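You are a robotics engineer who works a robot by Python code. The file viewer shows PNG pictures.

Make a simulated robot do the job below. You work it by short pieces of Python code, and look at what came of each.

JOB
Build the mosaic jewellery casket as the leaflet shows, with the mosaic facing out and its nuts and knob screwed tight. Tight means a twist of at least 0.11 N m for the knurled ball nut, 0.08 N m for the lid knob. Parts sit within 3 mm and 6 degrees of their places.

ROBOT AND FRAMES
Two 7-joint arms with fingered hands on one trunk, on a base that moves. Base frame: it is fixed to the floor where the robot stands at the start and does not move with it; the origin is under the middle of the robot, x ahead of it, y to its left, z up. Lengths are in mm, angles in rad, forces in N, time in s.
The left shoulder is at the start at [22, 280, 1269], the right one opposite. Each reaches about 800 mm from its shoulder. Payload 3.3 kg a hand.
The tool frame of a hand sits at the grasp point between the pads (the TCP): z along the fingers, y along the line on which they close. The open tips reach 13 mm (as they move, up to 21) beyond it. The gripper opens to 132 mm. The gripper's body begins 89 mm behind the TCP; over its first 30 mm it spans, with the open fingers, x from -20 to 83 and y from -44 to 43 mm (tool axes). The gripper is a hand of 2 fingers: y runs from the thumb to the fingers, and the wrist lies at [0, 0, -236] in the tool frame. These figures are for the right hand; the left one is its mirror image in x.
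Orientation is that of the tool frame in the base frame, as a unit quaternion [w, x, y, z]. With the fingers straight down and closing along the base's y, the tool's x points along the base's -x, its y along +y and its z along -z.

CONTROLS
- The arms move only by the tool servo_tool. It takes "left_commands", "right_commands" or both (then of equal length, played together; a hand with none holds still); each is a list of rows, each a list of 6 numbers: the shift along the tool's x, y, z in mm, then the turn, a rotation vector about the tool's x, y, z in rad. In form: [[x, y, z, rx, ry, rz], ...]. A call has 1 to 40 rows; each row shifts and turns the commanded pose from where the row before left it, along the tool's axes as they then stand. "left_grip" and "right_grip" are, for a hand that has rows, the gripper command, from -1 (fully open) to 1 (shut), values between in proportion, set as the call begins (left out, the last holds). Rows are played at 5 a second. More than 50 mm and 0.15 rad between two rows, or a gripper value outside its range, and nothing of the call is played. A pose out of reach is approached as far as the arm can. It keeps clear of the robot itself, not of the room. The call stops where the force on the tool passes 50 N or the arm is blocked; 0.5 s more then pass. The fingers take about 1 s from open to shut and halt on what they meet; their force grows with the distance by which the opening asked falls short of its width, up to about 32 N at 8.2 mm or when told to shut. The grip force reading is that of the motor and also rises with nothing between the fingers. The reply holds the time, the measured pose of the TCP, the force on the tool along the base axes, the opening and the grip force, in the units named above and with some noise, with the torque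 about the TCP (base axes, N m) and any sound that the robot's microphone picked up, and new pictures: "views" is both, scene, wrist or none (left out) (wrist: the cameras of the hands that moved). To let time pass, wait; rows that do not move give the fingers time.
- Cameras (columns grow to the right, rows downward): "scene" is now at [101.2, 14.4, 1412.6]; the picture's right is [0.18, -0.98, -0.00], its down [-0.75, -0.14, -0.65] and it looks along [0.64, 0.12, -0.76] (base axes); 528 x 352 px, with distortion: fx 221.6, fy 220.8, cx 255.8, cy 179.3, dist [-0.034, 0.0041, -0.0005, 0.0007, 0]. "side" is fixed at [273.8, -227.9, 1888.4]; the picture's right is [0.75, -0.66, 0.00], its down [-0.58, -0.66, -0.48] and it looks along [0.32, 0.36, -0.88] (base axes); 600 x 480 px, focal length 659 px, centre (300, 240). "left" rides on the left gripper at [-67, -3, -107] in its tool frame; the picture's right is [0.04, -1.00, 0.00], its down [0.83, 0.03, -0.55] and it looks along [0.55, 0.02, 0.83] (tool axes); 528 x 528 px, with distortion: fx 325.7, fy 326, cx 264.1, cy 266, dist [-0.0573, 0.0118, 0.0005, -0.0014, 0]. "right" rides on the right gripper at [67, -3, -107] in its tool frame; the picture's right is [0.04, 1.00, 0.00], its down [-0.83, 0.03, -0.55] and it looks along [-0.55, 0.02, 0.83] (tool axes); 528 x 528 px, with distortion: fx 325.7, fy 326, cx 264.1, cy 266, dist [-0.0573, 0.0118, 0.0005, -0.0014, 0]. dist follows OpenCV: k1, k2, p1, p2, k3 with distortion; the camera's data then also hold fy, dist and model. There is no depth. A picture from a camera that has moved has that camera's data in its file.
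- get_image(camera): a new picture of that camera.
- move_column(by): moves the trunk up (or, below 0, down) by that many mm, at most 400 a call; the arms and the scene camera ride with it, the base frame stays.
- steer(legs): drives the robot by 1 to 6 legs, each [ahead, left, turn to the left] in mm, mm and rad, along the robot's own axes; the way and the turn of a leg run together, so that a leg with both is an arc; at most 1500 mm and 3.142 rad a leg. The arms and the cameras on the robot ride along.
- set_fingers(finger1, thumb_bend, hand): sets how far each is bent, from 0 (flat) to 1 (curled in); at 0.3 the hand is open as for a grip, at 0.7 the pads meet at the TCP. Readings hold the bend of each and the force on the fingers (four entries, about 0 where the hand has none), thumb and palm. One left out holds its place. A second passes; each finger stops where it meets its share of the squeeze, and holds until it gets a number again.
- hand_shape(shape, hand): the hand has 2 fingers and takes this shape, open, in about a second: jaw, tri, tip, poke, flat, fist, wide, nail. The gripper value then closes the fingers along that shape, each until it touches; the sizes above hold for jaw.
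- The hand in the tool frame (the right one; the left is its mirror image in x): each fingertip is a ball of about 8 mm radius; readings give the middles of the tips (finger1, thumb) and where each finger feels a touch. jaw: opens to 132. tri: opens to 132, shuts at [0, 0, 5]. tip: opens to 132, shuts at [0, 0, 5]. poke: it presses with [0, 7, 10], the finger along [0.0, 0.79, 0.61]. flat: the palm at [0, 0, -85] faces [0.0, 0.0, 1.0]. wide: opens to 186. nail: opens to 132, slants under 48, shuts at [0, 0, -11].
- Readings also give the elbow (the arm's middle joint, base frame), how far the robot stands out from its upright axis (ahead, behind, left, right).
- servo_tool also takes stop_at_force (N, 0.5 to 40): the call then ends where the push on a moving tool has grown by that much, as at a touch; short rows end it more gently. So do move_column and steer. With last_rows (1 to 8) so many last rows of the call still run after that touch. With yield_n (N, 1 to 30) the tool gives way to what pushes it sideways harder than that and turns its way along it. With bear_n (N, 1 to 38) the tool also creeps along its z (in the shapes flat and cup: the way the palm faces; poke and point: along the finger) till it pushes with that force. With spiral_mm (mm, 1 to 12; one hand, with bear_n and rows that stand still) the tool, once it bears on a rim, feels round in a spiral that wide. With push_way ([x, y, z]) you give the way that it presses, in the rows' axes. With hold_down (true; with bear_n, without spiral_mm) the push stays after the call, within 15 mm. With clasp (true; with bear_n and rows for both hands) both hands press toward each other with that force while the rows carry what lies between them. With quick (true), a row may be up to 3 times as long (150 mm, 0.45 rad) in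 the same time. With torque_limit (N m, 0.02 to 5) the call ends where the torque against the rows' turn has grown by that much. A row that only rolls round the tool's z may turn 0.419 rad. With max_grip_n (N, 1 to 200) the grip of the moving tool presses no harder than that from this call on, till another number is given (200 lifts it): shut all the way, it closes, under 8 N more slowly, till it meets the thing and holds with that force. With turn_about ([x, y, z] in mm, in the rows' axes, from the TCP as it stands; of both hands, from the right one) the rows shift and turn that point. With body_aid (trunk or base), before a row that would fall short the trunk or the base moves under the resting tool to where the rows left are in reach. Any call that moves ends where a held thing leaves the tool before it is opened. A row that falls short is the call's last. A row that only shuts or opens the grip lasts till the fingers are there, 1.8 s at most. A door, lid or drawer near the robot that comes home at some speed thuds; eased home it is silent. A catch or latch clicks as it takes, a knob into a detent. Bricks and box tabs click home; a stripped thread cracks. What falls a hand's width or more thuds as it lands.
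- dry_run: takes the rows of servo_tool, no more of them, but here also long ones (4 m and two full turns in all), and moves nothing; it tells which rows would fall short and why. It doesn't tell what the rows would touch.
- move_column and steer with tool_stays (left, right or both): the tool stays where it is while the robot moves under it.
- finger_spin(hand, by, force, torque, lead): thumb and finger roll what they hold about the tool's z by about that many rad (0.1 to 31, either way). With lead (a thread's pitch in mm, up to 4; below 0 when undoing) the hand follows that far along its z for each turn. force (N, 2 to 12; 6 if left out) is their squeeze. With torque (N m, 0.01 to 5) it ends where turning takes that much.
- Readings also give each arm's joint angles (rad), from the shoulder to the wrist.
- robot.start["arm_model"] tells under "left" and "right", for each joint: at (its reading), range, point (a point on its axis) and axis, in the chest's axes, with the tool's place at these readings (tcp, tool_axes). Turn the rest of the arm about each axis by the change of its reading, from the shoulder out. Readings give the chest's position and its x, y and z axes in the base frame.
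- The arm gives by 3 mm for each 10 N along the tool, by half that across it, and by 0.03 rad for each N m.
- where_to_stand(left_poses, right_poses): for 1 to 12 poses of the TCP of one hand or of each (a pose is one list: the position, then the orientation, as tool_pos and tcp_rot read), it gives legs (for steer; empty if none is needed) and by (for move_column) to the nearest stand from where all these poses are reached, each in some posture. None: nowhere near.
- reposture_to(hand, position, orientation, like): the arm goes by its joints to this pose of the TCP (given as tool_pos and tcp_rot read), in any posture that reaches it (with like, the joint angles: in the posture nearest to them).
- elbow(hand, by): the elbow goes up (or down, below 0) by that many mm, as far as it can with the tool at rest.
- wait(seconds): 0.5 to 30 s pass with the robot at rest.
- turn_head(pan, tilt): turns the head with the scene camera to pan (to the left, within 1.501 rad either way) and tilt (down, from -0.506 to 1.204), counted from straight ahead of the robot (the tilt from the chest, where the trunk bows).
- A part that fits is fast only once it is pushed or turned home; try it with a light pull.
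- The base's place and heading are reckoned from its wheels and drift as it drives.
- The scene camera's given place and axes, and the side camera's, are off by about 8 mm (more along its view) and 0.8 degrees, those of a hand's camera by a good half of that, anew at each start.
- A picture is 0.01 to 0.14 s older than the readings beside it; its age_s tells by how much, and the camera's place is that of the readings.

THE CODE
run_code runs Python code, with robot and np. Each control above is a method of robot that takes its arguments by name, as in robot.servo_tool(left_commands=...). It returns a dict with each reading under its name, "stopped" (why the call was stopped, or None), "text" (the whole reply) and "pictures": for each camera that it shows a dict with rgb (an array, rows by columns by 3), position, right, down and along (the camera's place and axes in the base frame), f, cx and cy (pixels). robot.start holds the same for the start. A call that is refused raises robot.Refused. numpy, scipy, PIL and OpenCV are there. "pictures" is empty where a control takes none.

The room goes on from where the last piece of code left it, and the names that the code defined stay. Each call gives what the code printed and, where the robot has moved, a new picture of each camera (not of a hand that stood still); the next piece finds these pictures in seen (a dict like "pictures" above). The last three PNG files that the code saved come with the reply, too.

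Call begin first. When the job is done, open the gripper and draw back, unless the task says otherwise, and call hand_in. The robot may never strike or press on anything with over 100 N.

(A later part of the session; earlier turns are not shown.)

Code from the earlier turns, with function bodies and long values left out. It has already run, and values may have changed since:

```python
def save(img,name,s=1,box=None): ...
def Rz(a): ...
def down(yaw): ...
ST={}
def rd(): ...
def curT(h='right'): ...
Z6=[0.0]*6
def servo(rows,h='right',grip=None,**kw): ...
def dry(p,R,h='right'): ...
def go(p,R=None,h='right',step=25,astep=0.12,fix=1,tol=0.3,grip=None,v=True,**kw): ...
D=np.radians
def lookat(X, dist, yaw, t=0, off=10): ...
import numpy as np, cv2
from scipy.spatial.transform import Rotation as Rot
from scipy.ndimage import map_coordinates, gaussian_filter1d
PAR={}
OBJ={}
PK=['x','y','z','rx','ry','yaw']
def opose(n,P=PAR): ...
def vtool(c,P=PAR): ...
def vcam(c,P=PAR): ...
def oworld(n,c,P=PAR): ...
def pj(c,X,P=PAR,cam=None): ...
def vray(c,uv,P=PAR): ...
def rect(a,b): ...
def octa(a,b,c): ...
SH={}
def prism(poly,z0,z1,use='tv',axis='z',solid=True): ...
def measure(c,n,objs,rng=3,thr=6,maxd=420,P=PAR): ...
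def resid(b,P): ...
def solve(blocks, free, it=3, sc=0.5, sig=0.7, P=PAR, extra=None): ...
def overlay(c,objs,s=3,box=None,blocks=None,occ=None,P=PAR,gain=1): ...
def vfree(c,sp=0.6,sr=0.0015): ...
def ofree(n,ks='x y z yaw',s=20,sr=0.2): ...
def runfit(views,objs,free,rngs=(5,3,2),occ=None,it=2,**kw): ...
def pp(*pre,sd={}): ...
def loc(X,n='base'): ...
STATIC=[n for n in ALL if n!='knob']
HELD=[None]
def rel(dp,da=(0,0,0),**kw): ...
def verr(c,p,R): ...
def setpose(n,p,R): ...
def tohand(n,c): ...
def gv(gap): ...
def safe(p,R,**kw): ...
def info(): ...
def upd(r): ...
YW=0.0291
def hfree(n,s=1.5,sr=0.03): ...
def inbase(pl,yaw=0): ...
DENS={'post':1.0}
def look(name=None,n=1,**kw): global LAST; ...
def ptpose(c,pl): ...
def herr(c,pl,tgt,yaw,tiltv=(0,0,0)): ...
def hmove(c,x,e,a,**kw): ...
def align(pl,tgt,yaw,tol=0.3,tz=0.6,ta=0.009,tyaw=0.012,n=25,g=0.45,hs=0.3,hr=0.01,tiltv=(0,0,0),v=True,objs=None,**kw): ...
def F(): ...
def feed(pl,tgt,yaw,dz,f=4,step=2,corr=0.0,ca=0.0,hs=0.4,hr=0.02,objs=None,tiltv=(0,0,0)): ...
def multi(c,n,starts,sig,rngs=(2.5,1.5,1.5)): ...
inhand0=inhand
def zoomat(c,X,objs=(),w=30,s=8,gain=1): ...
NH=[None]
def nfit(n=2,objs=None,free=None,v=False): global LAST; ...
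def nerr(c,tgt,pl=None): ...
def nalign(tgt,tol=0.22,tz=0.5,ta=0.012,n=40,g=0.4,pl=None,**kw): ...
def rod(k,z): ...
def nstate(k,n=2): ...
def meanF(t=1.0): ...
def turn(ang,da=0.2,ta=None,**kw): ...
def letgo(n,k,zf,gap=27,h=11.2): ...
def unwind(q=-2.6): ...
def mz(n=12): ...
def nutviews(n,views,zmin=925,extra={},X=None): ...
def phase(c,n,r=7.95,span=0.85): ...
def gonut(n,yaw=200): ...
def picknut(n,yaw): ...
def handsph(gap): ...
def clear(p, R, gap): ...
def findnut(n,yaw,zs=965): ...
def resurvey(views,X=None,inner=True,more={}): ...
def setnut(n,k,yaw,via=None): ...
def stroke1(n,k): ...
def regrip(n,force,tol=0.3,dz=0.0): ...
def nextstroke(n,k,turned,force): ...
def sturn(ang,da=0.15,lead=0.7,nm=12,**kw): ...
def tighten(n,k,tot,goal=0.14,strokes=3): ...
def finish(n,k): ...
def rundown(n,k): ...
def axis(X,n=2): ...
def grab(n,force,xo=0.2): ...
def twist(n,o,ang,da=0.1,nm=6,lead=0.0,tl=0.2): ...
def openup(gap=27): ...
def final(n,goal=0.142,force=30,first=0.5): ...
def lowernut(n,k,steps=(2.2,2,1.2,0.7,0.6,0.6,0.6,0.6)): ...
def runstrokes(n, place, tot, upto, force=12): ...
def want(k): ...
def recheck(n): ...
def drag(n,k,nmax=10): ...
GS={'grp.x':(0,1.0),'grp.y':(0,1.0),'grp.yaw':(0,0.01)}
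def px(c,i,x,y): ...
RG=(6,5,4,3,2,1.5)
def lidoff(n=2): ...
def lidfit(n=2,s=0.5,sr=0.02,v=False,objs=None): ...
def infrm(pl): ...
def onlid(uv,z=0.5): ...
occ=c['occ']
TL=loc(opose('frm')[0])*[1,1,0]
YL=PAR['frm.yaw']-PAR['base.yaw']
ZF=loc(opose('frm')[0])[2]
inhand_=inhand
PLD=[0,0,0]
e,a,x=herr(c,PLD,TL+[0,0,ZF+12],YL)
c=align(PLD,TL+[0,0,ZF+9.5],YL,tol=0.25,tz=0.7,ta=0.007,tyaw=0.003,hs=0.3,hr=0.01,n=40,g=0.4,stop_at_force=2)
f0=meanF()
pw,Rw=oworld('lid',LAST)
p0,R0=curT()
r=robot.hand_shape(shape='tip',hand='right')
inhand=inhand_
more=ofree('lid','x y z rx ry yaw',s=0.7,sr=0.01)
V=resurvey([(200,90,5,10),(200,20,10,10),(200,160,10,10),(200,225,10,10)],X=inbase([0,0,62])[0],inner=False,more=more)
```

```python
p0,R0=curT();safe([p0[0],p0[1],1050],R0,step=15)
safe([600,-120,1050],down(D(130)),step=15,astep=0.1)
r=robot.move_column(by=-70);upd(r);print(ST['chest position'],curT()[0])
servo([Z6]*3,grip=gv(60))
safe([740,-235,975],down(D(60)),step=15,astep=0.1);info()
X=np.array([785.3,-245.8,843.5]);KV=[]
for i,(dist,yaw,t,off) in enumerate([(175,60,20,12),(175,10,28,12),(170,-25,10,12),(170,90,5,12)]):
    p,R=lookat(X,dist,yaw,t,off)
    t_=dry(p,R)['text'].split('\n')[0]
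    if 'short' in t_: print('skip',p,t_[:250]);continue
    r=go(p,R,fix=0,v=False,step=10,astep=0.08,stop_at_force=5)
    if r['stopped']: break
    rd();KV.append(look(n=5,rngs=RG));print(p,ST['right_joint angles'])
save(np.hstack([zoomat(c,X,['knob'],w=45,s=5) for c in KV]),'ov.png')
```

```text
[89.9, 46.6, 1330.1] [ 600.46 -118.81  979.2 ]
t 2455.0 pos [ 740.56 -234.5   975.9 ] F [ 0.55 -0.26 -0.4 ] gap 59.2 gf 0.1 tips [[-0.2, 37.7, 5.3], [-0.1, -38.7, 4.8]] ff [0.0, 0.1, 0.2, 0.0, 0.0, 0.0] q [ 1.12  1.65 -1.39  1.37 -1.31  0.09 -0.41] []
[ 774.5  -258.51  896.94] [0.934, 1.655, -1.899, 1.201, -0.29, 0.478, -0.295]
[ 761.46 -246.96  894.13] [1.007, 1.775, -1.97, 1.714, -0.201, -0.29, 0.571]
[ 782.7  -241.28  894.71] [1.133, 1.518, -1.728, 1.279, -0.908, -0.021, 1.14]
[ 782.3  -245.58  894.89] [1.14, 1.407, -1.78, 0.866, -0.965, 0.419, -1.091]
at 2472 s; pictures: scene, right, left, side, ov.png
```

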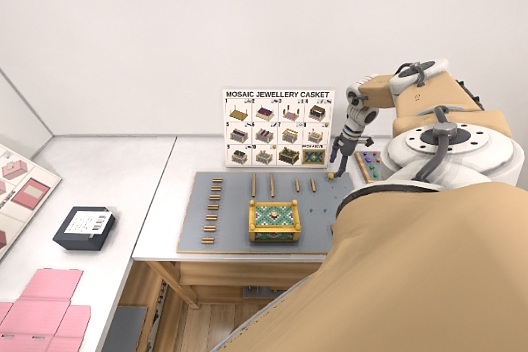

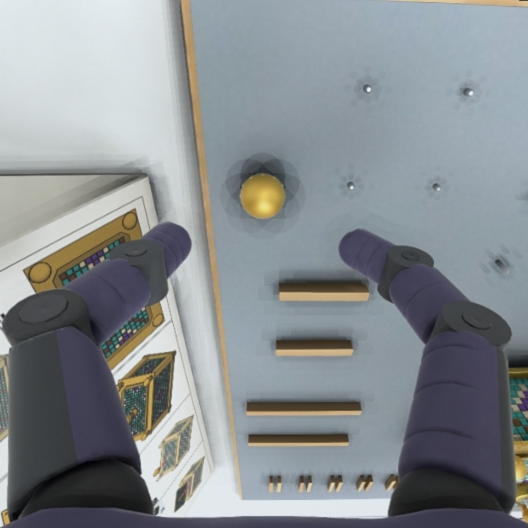

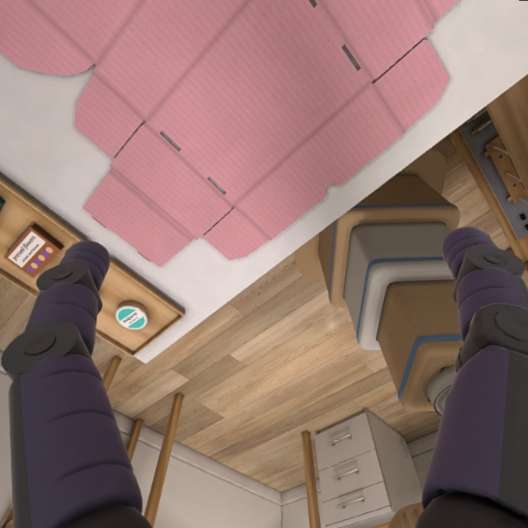

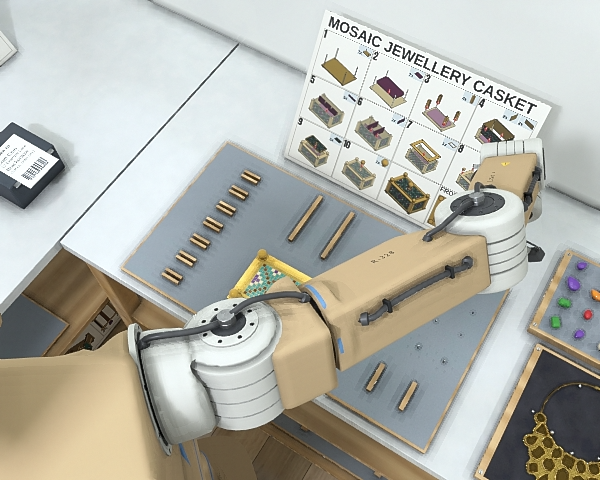

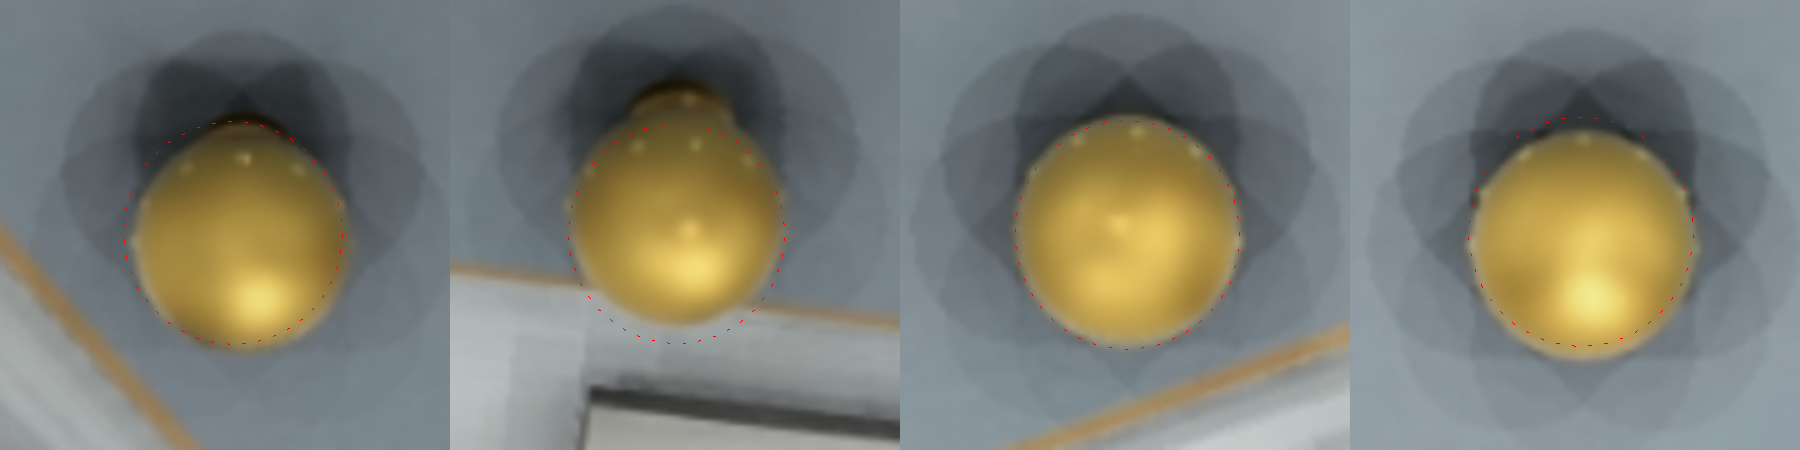

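```python
import inspect
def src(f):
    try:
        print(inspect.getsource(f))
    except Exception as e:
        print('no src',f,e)
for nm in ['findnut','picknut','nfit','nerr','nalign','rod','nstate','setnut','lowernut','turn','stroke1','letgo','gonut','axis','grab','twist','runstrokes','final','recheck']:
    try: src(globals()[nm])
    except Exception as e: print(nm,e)
print({k:v for k,v in PAR.items() if k.lower().startswith(('knob','lid','nut'))})
print(STATIC, HELD)
```

```text
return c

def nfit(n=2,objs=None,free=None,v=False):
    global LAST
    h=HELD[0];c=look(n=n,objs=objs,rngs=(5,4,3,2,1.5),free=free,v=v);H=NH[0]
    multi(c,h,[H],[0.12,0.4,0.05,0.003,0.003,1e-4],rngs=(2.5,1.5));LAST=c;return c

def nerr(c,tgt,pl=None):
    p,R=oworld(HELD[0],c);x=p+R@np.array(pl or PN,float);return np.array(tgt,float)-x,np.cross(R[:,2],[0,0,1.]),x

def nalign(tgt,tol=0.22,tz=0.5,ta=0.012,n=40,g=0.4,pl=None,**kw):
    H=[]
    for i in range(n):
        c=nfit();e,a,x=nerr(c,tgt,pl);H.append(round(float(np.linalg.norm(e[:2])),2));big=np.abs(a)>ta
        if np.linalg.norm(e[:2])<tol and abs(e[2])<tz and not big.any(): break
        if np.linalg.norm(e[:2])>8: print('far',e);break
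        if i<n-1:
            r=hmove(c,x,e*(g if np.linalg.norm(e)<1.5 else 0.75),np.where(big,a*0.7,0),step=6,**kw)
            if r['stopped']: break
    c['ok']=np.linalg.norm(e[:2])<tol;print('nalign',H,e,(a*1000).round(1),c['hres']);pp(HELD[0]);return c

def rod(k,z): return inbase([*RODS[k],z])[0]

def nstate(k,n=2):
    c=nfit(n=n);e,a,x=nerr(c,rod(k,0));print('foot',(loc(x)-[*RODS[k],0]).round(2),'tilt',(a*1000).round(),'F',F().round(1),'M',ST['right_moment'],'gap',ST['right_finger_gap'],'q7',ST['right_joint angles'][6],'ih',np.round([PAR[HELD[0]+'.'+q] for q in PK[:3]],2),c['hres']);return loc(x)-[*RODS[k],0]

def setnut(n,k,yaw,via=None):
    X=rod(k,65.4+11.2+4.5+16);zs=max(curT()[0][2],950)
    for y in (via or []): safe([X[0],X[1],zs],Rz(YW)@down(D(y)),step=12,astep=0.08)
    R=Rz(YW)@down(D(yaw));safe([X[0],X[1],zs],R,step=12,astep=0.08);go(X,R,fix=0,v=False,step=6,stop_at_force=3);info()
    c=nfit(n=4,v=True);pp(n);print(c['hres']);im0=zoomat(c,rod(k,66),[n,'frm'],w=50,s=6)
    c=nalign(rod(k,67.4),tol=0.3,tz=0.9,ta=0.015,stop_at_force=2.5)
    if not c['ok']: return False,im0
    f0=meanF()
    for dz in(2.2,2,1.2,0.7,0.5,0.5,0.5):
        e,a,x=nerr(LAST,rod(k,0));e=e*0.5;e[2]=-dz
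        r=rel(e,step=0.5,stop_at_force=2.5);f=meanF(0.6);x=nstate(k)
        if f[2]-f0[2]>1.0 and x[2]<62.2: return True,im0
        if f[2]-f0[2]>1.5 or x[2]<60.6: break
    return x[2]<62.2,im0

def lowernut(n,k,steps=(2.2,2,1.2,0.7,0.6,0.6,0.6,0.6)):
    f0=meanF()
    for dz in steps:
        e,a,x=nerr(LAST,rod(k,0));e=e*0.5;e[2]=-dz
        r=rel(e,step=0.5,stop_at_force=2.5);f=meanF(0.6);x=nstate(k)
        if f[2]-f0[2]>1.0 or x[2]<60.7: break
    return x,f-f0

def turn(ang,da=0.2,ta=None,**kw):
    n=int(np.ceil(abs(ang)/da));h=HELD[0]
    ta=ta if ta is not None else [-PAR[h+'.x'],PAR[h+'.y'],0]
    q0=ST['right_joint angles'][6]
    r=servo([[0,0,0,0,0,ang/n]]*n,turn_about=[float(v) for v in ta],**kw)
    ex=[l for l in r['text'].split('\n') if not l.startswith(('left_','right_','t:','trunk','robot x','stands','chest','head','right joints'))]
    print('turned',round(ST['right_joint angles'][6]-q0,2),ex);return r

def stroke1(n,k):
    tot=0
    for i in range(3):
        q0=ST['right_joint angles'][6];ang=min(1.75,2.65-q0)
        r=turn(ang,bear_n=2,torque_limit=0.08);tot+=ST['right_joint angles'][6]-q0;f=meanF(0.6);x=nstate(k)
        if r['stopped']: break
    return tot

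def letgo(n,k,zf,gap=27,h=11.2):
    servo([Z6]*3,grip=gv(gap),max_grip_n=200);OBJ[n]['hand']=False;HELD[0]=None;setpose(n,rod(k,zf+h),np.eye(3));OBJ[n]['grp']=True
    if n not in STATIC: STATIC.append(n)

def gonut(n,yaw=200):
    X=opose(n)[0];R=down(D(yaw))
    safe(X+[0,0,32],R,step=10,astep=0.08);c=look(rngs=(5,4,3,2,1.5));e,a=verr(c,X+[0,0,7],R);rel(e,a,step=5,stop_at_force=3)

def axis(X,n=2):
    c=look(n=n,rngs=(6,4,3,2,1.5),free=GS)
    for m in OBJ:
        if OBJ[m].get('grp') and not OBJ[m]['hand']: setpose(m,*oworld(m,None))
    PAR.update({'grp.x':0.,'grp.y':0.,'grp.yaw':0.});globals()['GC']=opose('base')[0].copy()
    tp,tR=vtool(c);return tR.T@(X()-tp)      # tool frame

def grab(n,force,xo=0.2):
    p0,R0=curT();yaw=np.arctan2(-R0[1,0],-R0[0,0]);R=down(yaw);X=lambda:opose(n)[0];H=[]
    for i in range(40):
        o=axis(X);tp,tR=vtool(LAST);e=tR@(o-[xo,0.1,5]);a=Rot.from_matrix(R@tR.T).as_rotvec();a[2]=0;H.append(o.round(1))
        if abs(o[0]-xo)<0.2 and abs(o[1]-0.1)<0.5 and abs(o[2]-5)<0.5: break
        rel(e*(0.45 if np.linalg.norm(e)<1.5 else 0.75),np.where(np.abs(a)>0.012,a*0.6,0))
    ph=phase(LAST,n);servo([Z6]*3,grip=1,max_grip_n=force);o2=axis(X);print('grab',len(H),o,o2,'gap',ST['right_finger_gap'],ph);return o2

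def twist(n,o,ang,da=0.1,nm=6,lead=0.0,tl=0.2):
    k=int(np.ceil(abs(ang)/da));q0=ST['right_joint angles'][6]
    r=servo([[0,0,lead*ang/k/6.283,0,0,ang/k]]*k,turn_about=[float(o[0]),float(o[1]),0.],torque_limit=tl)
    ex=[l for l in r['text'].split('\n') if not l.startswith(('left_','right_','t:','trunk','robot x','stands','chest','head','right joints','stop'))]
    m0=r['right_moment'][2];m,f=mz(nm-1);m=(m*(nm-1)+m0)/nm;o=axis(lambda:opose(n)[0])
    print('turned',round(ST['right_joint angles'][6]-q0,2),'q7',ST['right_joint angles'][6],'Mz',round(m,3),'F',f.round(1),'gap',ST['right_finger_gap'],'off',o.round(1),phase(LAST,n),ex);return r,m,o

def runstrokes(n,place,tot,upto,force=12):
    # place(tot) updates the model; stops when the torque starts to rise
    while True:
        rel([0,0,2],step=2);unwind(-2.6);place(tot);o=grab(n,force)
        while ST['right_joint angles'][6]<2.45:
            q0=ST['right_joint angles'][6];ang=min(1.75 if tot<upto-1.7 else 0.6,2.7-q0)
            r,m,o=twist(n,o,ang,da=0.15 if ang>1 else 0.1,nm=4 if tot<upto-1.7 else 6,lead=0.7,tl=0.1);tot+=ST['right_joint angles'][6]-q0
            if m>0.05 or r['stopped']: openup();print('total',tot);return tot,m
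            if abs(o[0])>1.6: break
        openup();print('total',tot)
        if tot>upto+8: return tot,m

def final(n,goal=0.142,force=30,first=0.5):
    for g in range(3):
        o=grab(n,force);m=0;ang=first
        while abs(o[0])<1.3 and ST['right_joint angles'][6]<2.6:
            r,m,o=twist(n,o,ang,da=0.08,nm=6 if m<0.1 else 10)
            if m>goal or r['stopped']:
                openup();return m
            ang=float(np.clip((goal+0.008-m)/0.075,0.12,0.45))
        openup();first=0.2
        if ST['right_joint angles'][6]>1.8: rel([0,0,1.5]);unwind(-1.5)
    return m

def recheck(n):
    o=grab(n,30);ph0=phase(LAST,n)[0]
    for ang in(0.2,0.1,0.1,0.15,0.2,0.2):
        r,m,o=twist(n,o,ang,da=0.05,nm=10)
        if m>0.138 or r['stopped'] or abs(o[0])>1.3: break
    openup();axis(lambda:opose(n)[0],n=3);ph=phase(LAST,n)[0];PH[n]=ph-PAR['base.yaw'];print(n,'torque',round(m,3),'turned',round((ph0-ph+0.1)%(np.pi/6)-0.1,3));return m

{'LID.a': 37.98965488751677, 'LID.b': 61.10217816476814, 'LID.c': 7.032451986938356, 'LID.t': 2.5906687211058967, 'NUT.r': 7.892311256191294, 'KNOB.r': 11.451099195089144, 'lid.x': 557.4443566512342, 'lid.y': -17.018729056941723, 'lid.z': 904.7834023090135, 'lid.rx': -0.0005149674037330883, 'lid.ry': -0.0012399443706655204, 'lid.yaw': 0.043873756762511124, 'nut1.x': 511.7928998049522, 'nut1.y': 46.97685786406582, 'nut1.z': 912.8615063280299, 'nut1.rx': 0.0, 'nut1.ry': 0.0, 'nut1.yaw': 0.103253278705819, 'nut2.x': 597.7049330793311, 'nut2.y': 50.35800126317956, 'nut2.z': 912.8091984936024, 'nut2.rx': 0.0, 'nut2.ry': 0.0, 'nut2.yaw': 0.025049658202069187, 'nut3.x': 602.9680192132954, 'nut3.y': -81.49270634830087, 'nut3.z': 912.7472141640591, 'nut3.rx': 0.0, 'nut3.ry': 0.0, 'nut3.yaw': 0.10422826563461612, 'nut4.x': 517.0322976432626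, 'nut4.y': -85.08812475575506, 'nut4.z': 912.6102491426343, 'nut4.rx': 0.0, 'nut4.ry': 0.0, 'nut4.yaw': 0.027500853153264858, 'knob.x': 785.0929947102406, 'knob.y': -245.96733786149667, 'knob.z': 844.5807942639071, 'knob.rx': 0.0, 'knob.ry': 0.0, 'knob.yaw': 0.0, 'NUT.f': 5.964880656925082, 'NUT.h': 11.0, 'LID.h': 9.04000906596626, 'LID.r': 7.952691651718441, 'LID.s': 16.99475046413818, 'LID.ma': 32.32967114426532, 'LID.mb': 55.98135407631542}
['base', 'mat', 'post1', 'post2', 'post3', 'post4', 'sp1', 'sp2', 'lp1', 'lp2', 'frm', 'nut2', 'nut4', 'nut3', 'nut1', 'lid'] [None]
at 2472 s; pictures: none, as the robot has not moved
```

```python
fr={}
for c in KV: fr.update(vfree(c,sp=0.8,sr=0.003))
fr.update(ofree('knob','x y z'));fr['KNOB.r']=(None,2)
B,sd=runfit(KV,['mat','knob'],fr,(6,4,3,2,1.5),maxd=330)
pp('knob');print(PAR['KNOB.r'],{k:round(v,2) for k,v in sd.items() if 'knob' in k.lower()} if isinstance(sd,dict) else sd)
for c in KV: print(np.round([PAR[c['name']+'.'+k]*(1 if i<3 else 1000) for i,k in enumerate(PK)],1), vcam(c)[0].round(1))
X=opose('knob')[0]
ims=[zoomat(c,X,['knob'],w=45,s=5) for c in KV]
ims2=[zoomat(c,X,[],w=45,s=5,gain=1.3) for c in KV]
save(np.vstack([np.hstack([np.array(i) for i in ims]),np.hstack([np.array(i) for i in ims2])]),'a.png')
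```

```text
n 682 mad px 0.084
knob x=784.87 y=-245.60 z=844.40 rx=0.0000 ry=0.0000 yaw=0.0000
11.482197161199664 {'knob.x': np.float64(0.14), 'knob.y': np.float64(0.21), 'knob.z': np.float64(0.26), 'KNOB.r': np.float64(0.05)}
[-0.1  2.  -1.   2.5  0.2 -1.1] [ 728.1 -345.   975.7]
[-1.3  0.5 -1.1 -0.3  2.1 -1.5] [ 653.3 -268.8  960.5]
[ 0.2  0.4  0.1 -1.4  0.5 -0.3] [ 704.8 -208.6  989.7]
[-0.1 -0.5  0.2 -0.5 -0.8  0.8] [ 786.6 -320.2  997.6]
at 2472 s; pictures: a.png
```

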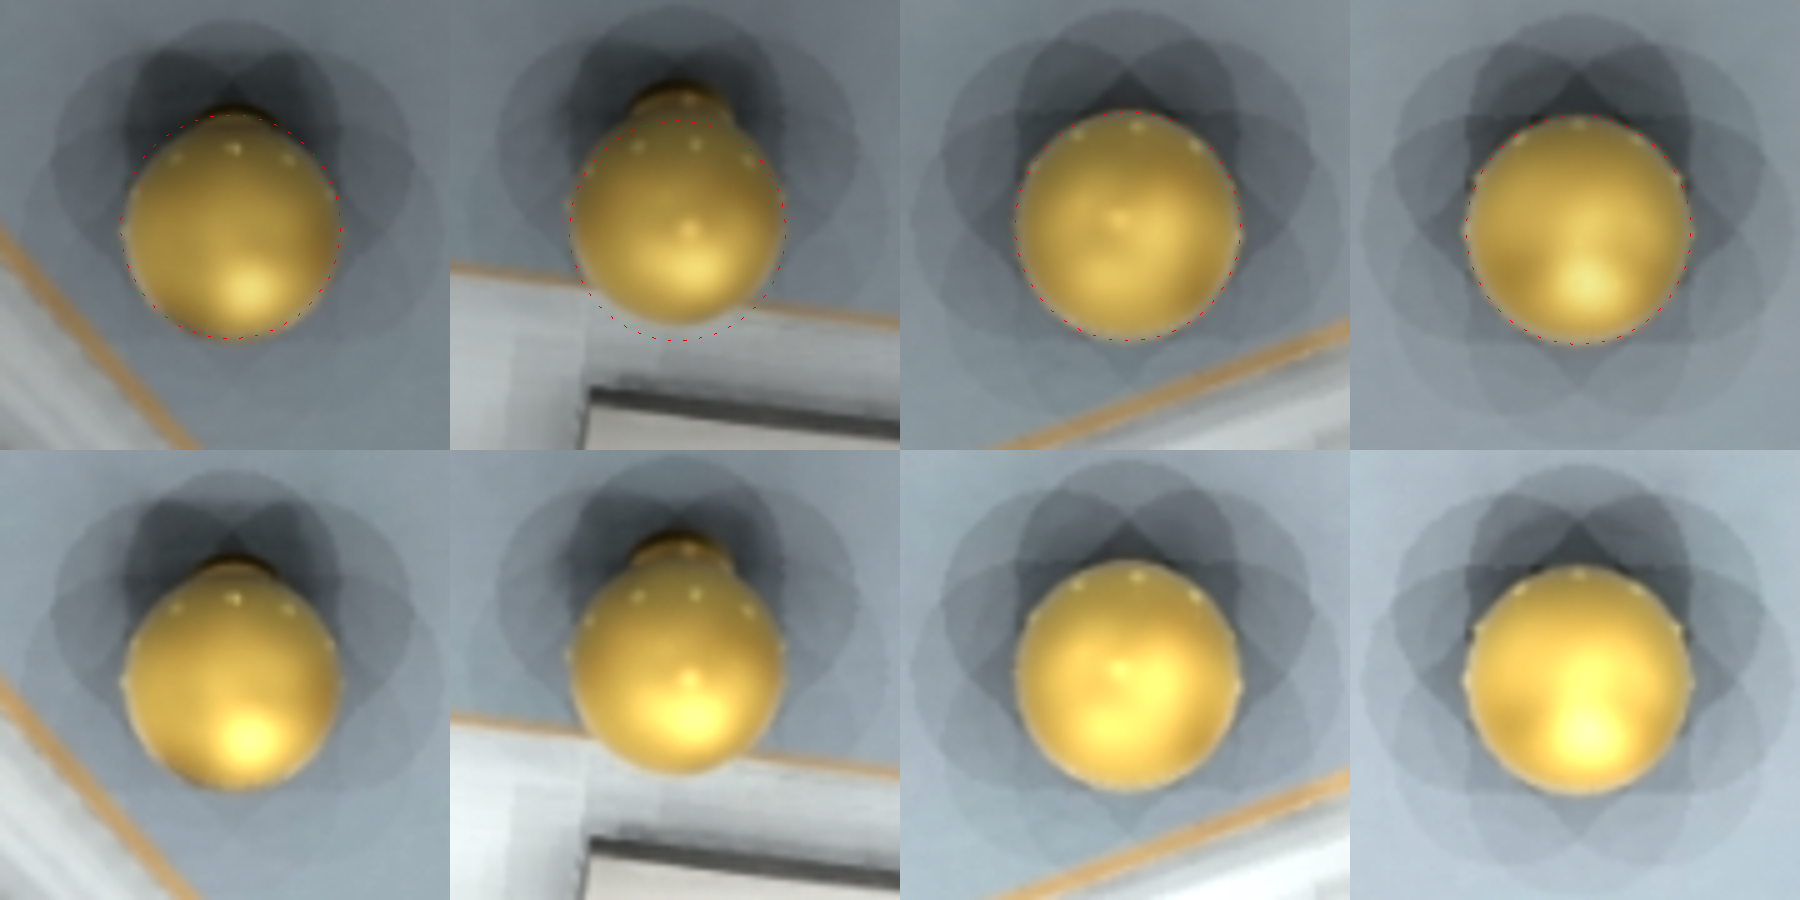

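```python
from scipy.optimize import least_squares
def ray(c,uv):
    # numeric inverse of pj
    cp=vcam(c)[0];out=[]
    X0=opose('knob')[0] if not OBJ['knob']['hand'] else oworld('knob',c)[0]
    d0=(X0-cp)/np.linalg.norm(X0-cp);e1=np.cross(d0,[0.3,0.5,0.8]);e1/=np.linalg.norm(e1);e2=np.cross(d0,e1)
    ab=np.zeros((len(uv),2))
    f=lambda ab:pj(c,cp+200*(d0+ab[:,:1]*e1+ab[:,1:]*e2))
    for it in range(6):
        u=f(ab);J=np.stack([(f(ab+[1e-4,0])-u)/1e-4,(f(ab+[0,1e-4])-u)/1e-4],2)
        ab=ab+np.linalg.solve(J,(uv-u)[...,None])[...,0]
    d=d0+ab[:,:1]*e1+ab[:,1:]*e2;return cp,d/np.linalg.norm(d,axis=1)[:,None]
def outline(c,X,r=11):
    uv0=pj(c,np.array([X]))[0];rp=r*325.7/np.linalg.norm(X-vcam(c)[0]);im=c['rgb'].astype(np.float32)
    g=(im[...,0]-im[...,2])/(im.sum(2)+30);P=[];A=[]
    for a in np.arange(0,360,4):
        t=np.arange(rp*0.6,rp*1.35,0.1);uv=(uv0+t[:,None]*[np.cos(D(a)),np.sin(D(a))]).astype(np.float32)
        v=cv2.remap(g,uv[None,:,0],uv[None,:,1],cv2.INTER_LINEAR)[0];dv=-gaussian_filter1d(v,6,order=1);i=np.argmax(dv);P.append(uv[i]);A.append(a)
    return np.array(P,float),np.array(A)
O=[]
for j,c in enumerate(KV):
    P,A=outline(c,np.array([785.,-245.8,843.]));m=(A<215)|(A>325);cp,d=ray(c,P[m])
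    def f(x): 
        a=np.array([x[0],x[1],-1.]);a/=np.linalg.norm(a);return np.arccos(d@a)-x[2]
    dm=d.mean(0);s=least_squares(f,[dm[0]/-dm[2],dm[1]/-dm[2],0.06],loss='soft_l1',f_scale=0.0005);a=np.array([s.x[0],s.x[1],-1.]);a/=np.linalg.norm(a)
    O.append((cp,a,s.x[2]));print(j,s.x,np.std(s.fun)*326,[ (cp+a*(z-cp[2])/a[2]).round(2) for z in(843,)], 'r',np.sin(s.x[2])*(843-cp[2])/a[2])
Am=sum(np.eye(3)-np.outer(a,a) for cp,a,_ in O);b=sum((np.eye(3)-np.outer(a,a))@cp for cp,a,_ in O);X=np.linalg.solve(Am,b);print(X,[np.linalg.norm(np.cross(X-cp,a)).round(2) for cp,a,_ in O])
```

```text
0 [0.43 0.76 0.06] 0.12668573446662884 [array([ 785.66, -243.72,  843.  ])] r 11.138688038495697
1 [1.11 0.2  0.06] 0.16176020470039124 [array([ 784.21, -245.81,  843.  ])] r 11.101305602377327
2 [ 0.55 -0.25  0.07] 0.2704372669793186 [array([ 785.51, -245.96,  843.  ])] r 11.30523452668185
3 [-0.01  0.49  0.07] 0.41252693899337284 [array([ 784.85, -245.04,  843.  ])] r 11.302545411948895
[ 784.73 -245.46  843.87] [np.float64(0.91), np.float64(1.06), np.float64(0.36), np.float64(0.13)]
at 2472 s; pictures: none, as the robot has not moved
```

```python
PAR['KNOB.r']=11.2;setpose('knob',np.array([784.9,-245.5,843.5]),np.eye(3));DENS['knob']=1.2
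if 'knob' not in STATIC: STATIC.append('knob')
servo([Z6]*3,grip=gv(38),max_grip_n=200)
R=Rz(YW)@down(D(80));p=opose('knob')[0].copy()
safe(p+[0,0,36],R,step=8,astep=0.06);info()
c=look(n=3,rngs=RG,free=ofree('knob','x y',s=1.0),v=True);pp('knob');print(verr(c,p+[0,0,36],R))
im0=overlay(c,['knob','mat'],s=1)
e,a=verr(c,p+[0,0,20],R);rel(e,a,step=5,stop_at_force=3);info()
c=look(n=3,rngs=RG,free=ofree('knob','x y',s=1.0),v=True);pp('knob');print(verr(c,p+[0,0,20],R))
im1=zoomat(c,opose('knob')[0],['knob'],w=88,s=3)
save(np.hstack([np.array(im0),np.array(im1)]),'a.png')
```

```text
t 2474.7 pos [ 785.54 -245.65  879.1 ] F [ 0.4  0.3 -0.4] gap 37.8 gf 0.0 tips [[0.0, 26.4, 5.4], [1.0, -28.4, 4.7]] ff [0.0, 0.1, 0.0, 0.0, 0.0, 0.0] q [ 1.11  1.33 -1.77  0.82 -0.99  0.34 -0.93] []
{'mat': (151, 0.06), 'post4': (16, 1.25), 'lp2': (33, 0.42), 'knob': (87, 0.36)} corr [ 0.17  0.32 -1.56  1.26  0.24 -0.01]
knob x=785.42 y=-245.68 z=843.50 rx=0.0000 ry=0.0000 yaw=0.0000
(array([-0.13, -0.6 ,  2.  ]), array([-0., -0., -0.]))
t 2475.7 pos [ 784.43 -245.53  865.5 ] F [-0.25 -0.14  0.5 ] gap 37.8 gf 0.1 tips [[0.0, 26.4, 5.4], [1.0, -28.4, 4.7]] ff [0.0, 0.0, 0.0, 0.1, 0.2, 0.0] q [ 1.06  1.3  -1.78  0.77 -0.94  0.38 -0.92] []
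{'mat': (154, 0.05), 'lp2': (30, 0.45), 'knob': (87, 0.36)} corr [ 0.61  0.43 -2.17  0.81  0.34  0.06]
knob x=785.54 y=-245.95 z=843.50 rx=0.0000 ry=0.0000 yaw=0.0000
(array([0.15, 0.16, 0.21]), array([-0., -0., -0.]))
at 2476 s; pictures: scene, right, side, a.png
```

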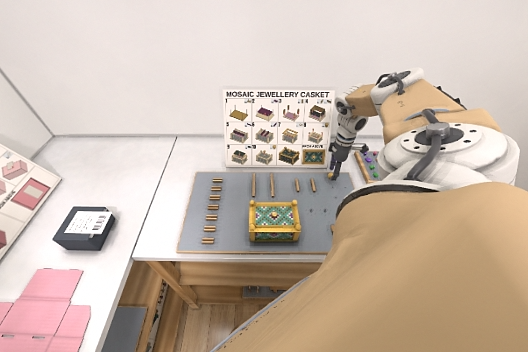

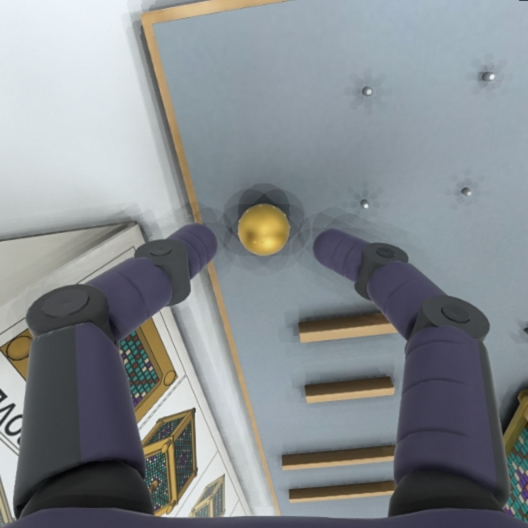

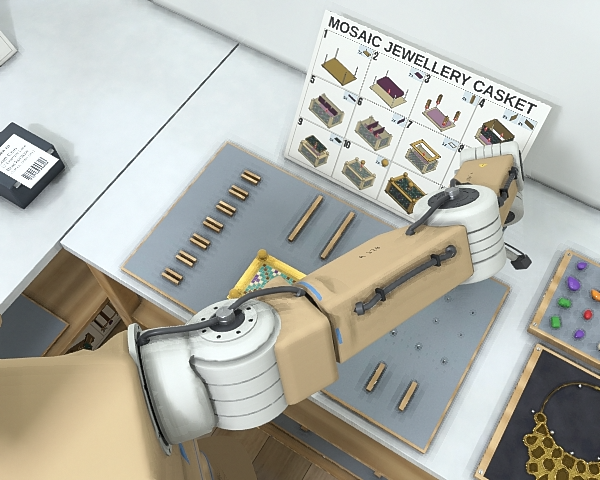

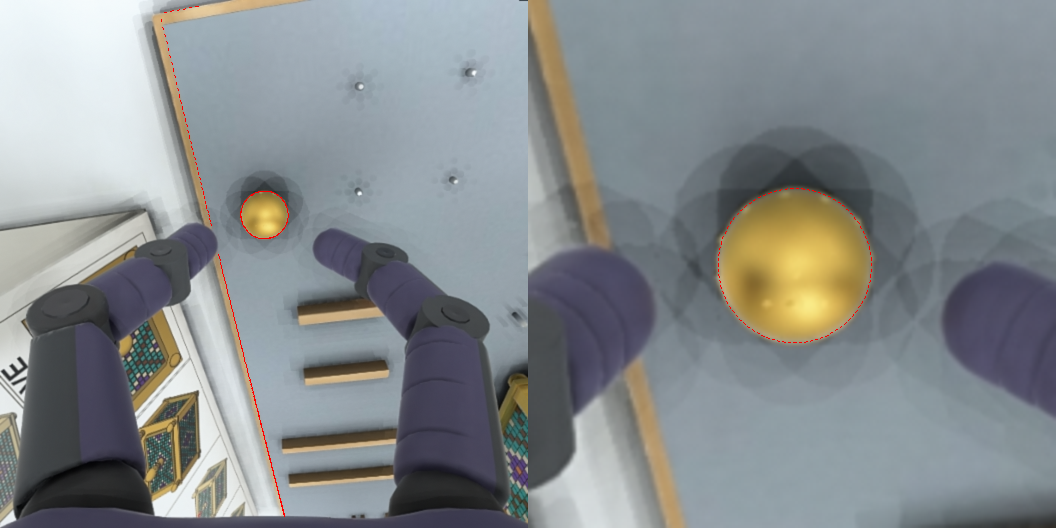

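```python
KW=[]
p0,R0=curT()
for y in (100,60,20,-15):
    Rr=Rz(D(y-80))@R0
    safe(p0,Rr,step=8,astep=0.1);rd()
    c=look(n=3,objs=['knob'],rngs=(4,3,2,1.5));KW.append(c)
    for k in PK: PAR[c['name']+'.'+k]=0.
    print(curT()[0].round(2),np.array(ST['right_joint angles']))
fr=ofree('knob','x y z');fr['KNOB.r']=(None,2)
for c in KW: fr.update(vfree(c,sp=0.15,sr=0.0005))
B,sd=runfit(KW,['knob'],fr,(4,3,2,1.5),maxd=330);pp('knob');print(PAR['KNOB.r'])
for c in KW: print(np.round([PAR[c['name']+'.'+k]*(1 if i<3 else 1000) for i,k in enumerate(PK)],2))
X=opose('knob')[0]
save(np.hstack([np.array(zoomat(c,X,['knob'],w=45,s=5)) for c in KW]),'a.png')
```

```text
[ 784.71 -245.61  865.6 ] [ 1.1   1.3  -1.85  0.8  -0.92  0.39 -1.23]
[ 784.77 -245.42  865.9 ] [ 1.    1.28 -1.67  0.72 -1.    0.36 -0.64]
[ 785.75 -246.33  865.4 ] [ 0.9   1.25 -1.46  0.64 -1.07  0.3  -0.04]
[ 784.2 -246.3  865.4] [ 0.79  1.25 -1.23  0.62 -1.13  0.2   0.5 ]
n 356 mad px 0.11
knob x=785.06 y=-245.97 z=844.86 rx=0.0000 ry=0.0000 yaw=0.0000
11.442350184417693
[-0.07  0.1   0.09  0.02  0.02  0.  ]
[-0.48 -0.33 -0.23 -0.08  0.11 -0.  ]
[ 0.21 -0.18  0.02 -0.04 -0.05  0.  ]
[ 0.34  0.41  0.13  0.09 -0.08  0.  ]
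at 2484 s; pictures: scene, right, side, a.png
```

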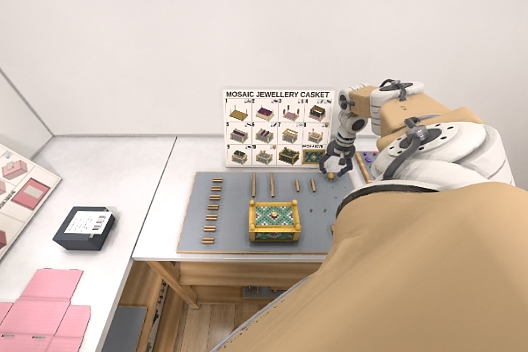

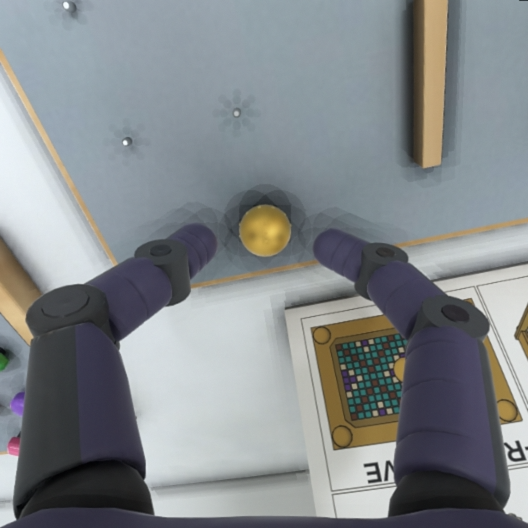

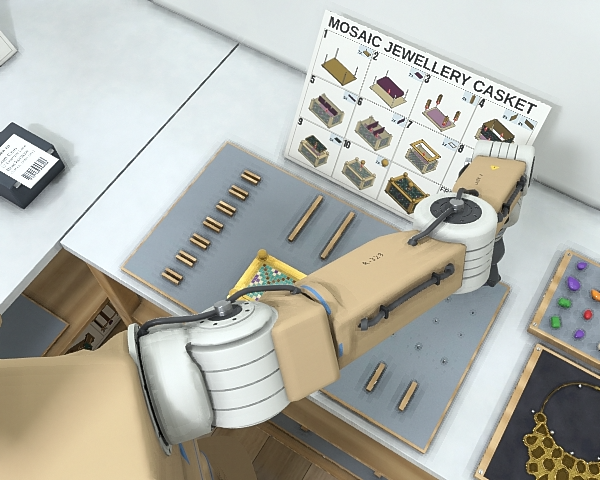

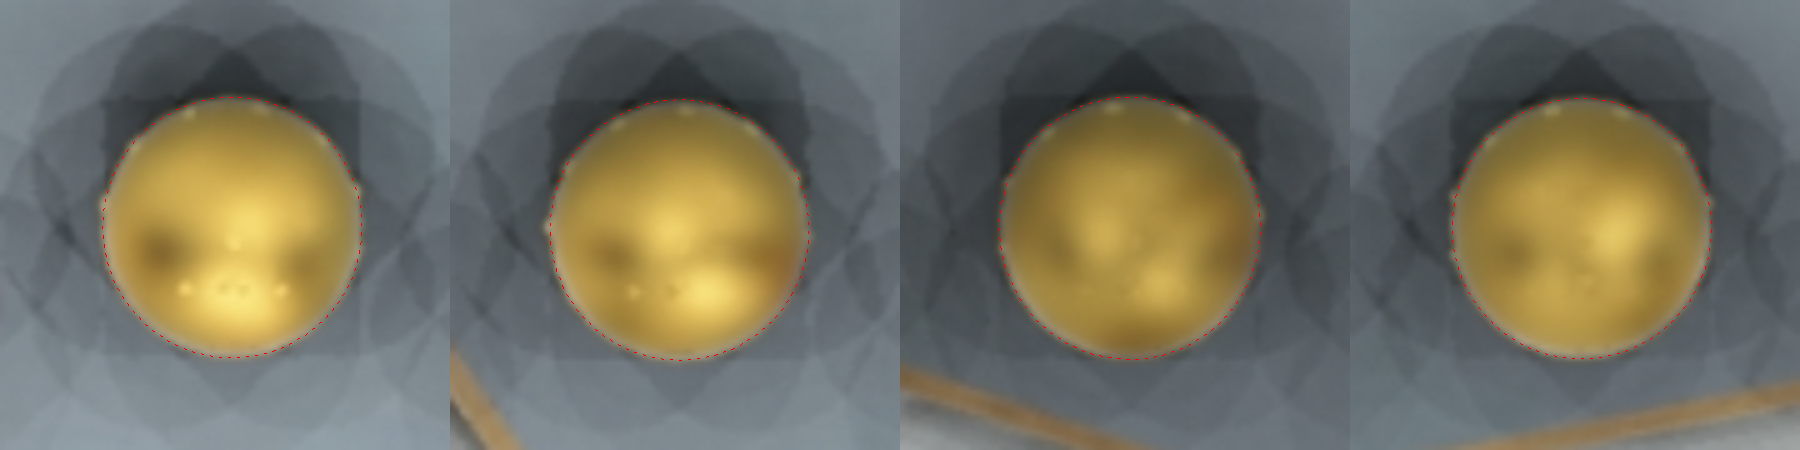

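```python
R=Rz(YW)@down(D(60));p=opose('knob')[0].copy()
safe(p+[0,0,21],R,step=8,astep=0.1)
def klook(n=2):
    c=look(n=n,objs=['knob'],rngs=(4,3,2,1.5));return c
_vf=vfree
def vfreeK(c,sp=0.6,sr=0.0015):
    d=_vf(c,0.6,0.0003);d[c['name']+'.z']=(0,0.1);return d
vfree=vfreeK
try:
    pT=p-R@[0,0,5];c=klook();e,a=verr(c,pT,R);r=rel(e,a,step=4,stop_at_force=3);info()
    assert not r['stopped']
    H=[]
    for i in range(40):
        c=klook();tp,tR=vtool(c);o=tR.T@(p-tp);H.append(o.round(1));e=tR@(o-[0.2,0.1,5]);a=Rot.from_matrix(R@tR.T).as_rotvec();a[2]=0
        if abs(o[0]-0.2)<0.2 and abs(o[1]-0.1)<0.4 and abs(o[2]-5)<0.4: break
        rel(e*(0.45 if np.linalg.norm(e)<1.5 else 0.75),np.where(np.abs(a)>0.012,a*0.6,0))
    print(H);info()
    c=klook(4);im0=zoomat(c,p,['knob'],w=88,s=3);print(phase(c,'knob',r=11.4))
finally: vfree=_vf
tohand('knob',c);H0=[PAR['knob.'+k] for k in PK];pp('knob')
servo([Z6]*4,grip=1,max_grip_n=8);info();r=rel([0,0,14],step=4);info()
c=look(n=4,objs=['mat'],rngs=(4,3,2,1.5));multi(c,'knob',[H0],[0.5,0.5,0.05,0.003,0.003,1e-4]);pp('knob');print(c['hres'])
im1=zoomat(c,oworld('knob',c)[0],['knob'],w=88,s=3)
save(np.hstack([np.array(im0),np.array(im1)]),'a.png')
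```

```text
t 2489.0 pos [ 786.18 -245.94  849.6 ] F [ 0.2 -1.1  0. ] gap 37.9 gf 0.1 tips [[0.0, 26.4, 5.4], [1.0, -28.4, 4.7]] ff [0.0, 0.0, 0.0, 0.0, 0.0, 0.1] q [ 0.96  1.25 -1.71  0.69 -0.92  0.39 -0.59] []
[array([-0.8,  0.3,  5.2]), array([-0.1, -0.1,  5.5]), array([ 0.4, -0.2,  4.1]), array([ 0.3, -0. ,  4.2]), array([0.5, 0.2, 4.8]), array([0.5, 0.2, 4.8]), array([-0.1, -0.4,  5.8]), array([ 0.1, -0.4,  4.6]), array([0.3, 0.4, 5.3])]
t 2492.5 pos [ 785.76 -245.61  849.6 ] F [ 0.7 -0.1  0. ] gap 37.9 gf 0.0 tips [[0.0, 26.4, 5.4], [1.0, -28.4, 4.7]] ff [0.1, 0.1, 0.0, 0.0, 0.0, 0.0] q [ 0.96  1.24 -1.71  0.68 -0.92  0.39 -0.59] []
(0.012, 14.6)
knob x=-0.34 y=0.42 z=-5.33 rx=0.0028 ry=-0.0002 yaw=-1.0760
t 2494.2 pos [ 785.52 -246.06  849.5 ] F [-0.05  0.54 -0.4 ] gap 19.4 gf 8.5 tips [[0.0, 17.7, 5.1], [0.3, -17.1, 3.7]] ff [7.4, 0.1, 0.0, 0.0, 7.4, 0.0] q [ 0.96  1.24 -1.7   0.69 -0.92  0.39 -0.59] [('right_touch', [[-0.3, 12.3, 4.5], [0.6, -10.8, 3.1]])]
t 2495.5 pos [ 785.73 -246.43  864.4 ] F [ 0.47  0.9  -0.6 ] gap 19.4 gf 8.4 tips [[0.0, 17.7, 5.1], [0.3, -17.1, 3.7]] ff [7.5, 0.1, 0.0, 0.0, 7.4, 0.0] q [ 1.01  1.29 -1.69  0.75 -0.97  0.35 -0.59] [('right_touch', [[0.5, 12.5, 5.2], [0.4, -11.3, 3.8]])]
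knob x=0.10 y=0.58 z=-5.33 rx=0.0028 ry=-0.0002 yaw=-1.0760
[0.33, 27.7]
at 2495 s; pictures: scene, right, side, a.png
```

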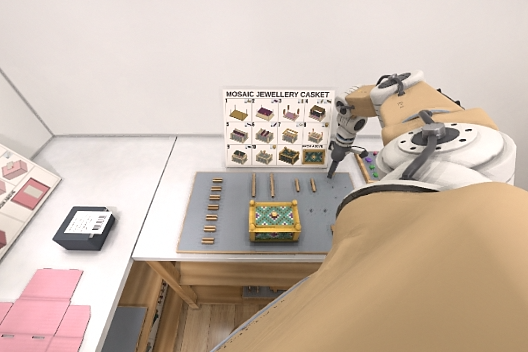

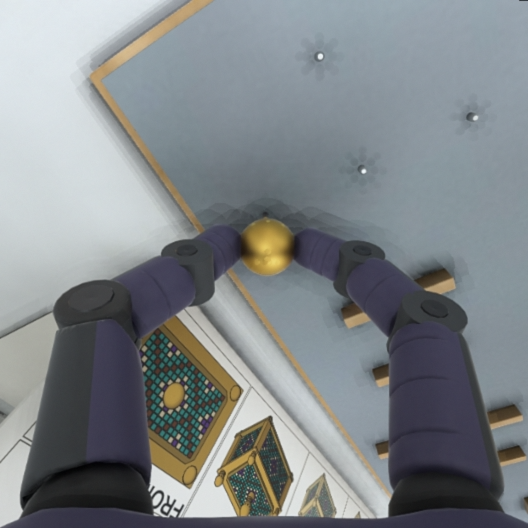

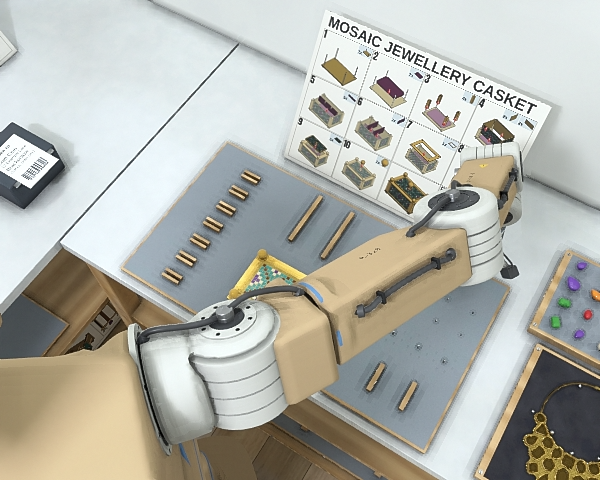

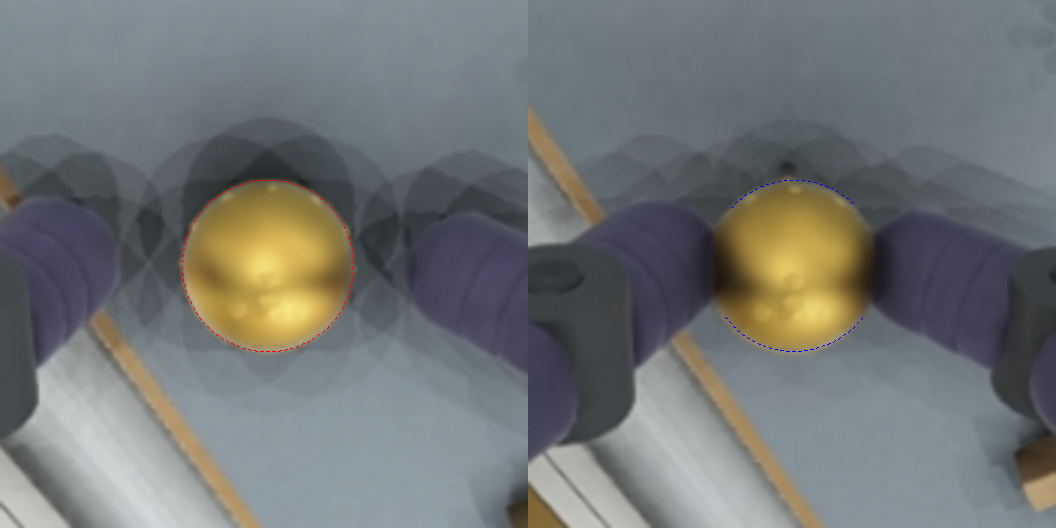

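```python
NH[0]=[PAR['knob.'+k] for k in PK];PN=[0,0,-14.7]
r=rel([0,0,20],step=5);r=rel([0,0,105],step=12);info()
S=lambda z:oworld('lid',None)[0]+oworld('lid',None)[1]@np.array([0,0,z])
print(S(17))
safe([S(0)[0],S(0)[1],990],Rz(YW)@down(D(100)),step=14,astep=0.08);info()
safe([S(0)[0],S(0)[1],990],Rz(YW)@down(D(180)),step=14,astep=0.08);info()
safe([S(0)[0],S(0)[1],990],Rz(YW)@down(D(245)),step=14,astep=0.08);info()
go([S(0)[0],S(0)[1],970],Rz(YW)@down(D(245)),fix=0,v=False,step=6,stop_at_force=3);info()
c=look(n=4,rngs=RG,free=GS,v=True);print({k:round(PAR[k],4) for k in GS});multi(c,'knob',[NH[0]],[0.12,0.4,0.05,0.003,0.003,1e-4],rngs=(2.5,1.5));pp('knob');print(c['hres'])
save(overlay(c,['lid','frm','knob','nut1','nut2','nut3','nut4'],s=2),'a.png')
```

```text
t 2498.9 pos [ 786.08 -246.64  989.6 ] F [-0.13 -0.8  -0.9 ] gap 19.4 gf 8.3 tips [[0.0, 17.7, 5.1], [0.3, -17.1, 3.7]] ff [7.3, 0.0, 0.0, 0.0, 7.4, 0.0] q [ 1.42  1.48 -1.53  0.91 -1.46  0.07 -0.75] [('right_touch', [[-0.5, 11.9, 5.0], [-0.1, -10.4, 3.9]])]
[557.42 -17.01 921.78]
t 2504.2 pos [557.18 -15.85 992.4 ] F [ 0.08  0.29 -0.6 ] gap 19.3 gf 8.2 tips [[0.5, 16.8, 5.5], [0.3, -17.1, 3.7]] ff [7.3, 0.1, 0.1, 0.1, 7.2, 0.0] q [ 1.81  1.2  -2.02  2.3  -1.33 -0.09  0.19] [('right_touch', [[0.2, 11.5, 5.6], [-1.0, -11.3, 3.4]])]
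t 2508.2 pos [556.96 -17.67 987.4 ] F [ 0.26 -0.18 -0.5 ] gap 19.3 gf 7.7 tips [[-0.3, 18.8, 5.0], [0.3, -17.1, 3.7]] ff [7.3, 0.0, 0.1, 0.0, 7.3, 0.1] q [ 1.82  1.19 -2.04  2.29 -1.34 -0.09 -1.21] [('right_touch', [[0.2, 12.1, 4.6], [-0.5, -10.3, 4.4]])]
t 2511.6 pos [557.57 -18.78 991.8 ] F [0.14 0.48 0.  ] gap 19.3 gf 8.0 tips [[-0.3, 18.8, 5.0], [0.3, -17.1, 3.7]] ff [7.3, 0.1, 0.0, 0.0, 7.3, 0.0] q [ 1.82  1.2  -2.05  2.29 -1.32 -0.1  -2.35] [('right_touch', [[0.5, 11.9, 4.7], [-0.5, -10.8, 4.2]])]
t 2512.9 pos [558.33 -15.46 968.8 ] F [-0.12  0.66 -1.3 ] gap 19.3 gf 8.2 tips [[-0.3, 18.8, 5.0], [0.3, -17.1, 3.7]] ff [7.3, 0.0, 0.0, 0.1, 7.3, 0.1] q [ 1.74  1.18 -2.06  2.25 -1.25 -0.17 -2.38] [('right_touch', [[-0.1, 11.3, 4.9], [-0.1, -10.0, 4.9]])]
{'mat': (24, 0.05), 'frm': (148, 0.11), 'nut2': (55, 0.36), 'nut4': (78, 0.21), 'nut1': (76, 0.17), 'lid': (261, 0.35)} corr [-0.03  0.05 -0.03 -0.39  0.16  0.03]
{'grp.x': -0.0209, 'grp.y': -0.1478, 'grp.yaw': -0.0009}
knob x=0.38 y=0.37 z=-5.30 rx=0.0028 ry=-0.0002 yaw=-1.0760
[0.43, 29.0]
at 2513 s; pictures: scene, right, side, a.png
```

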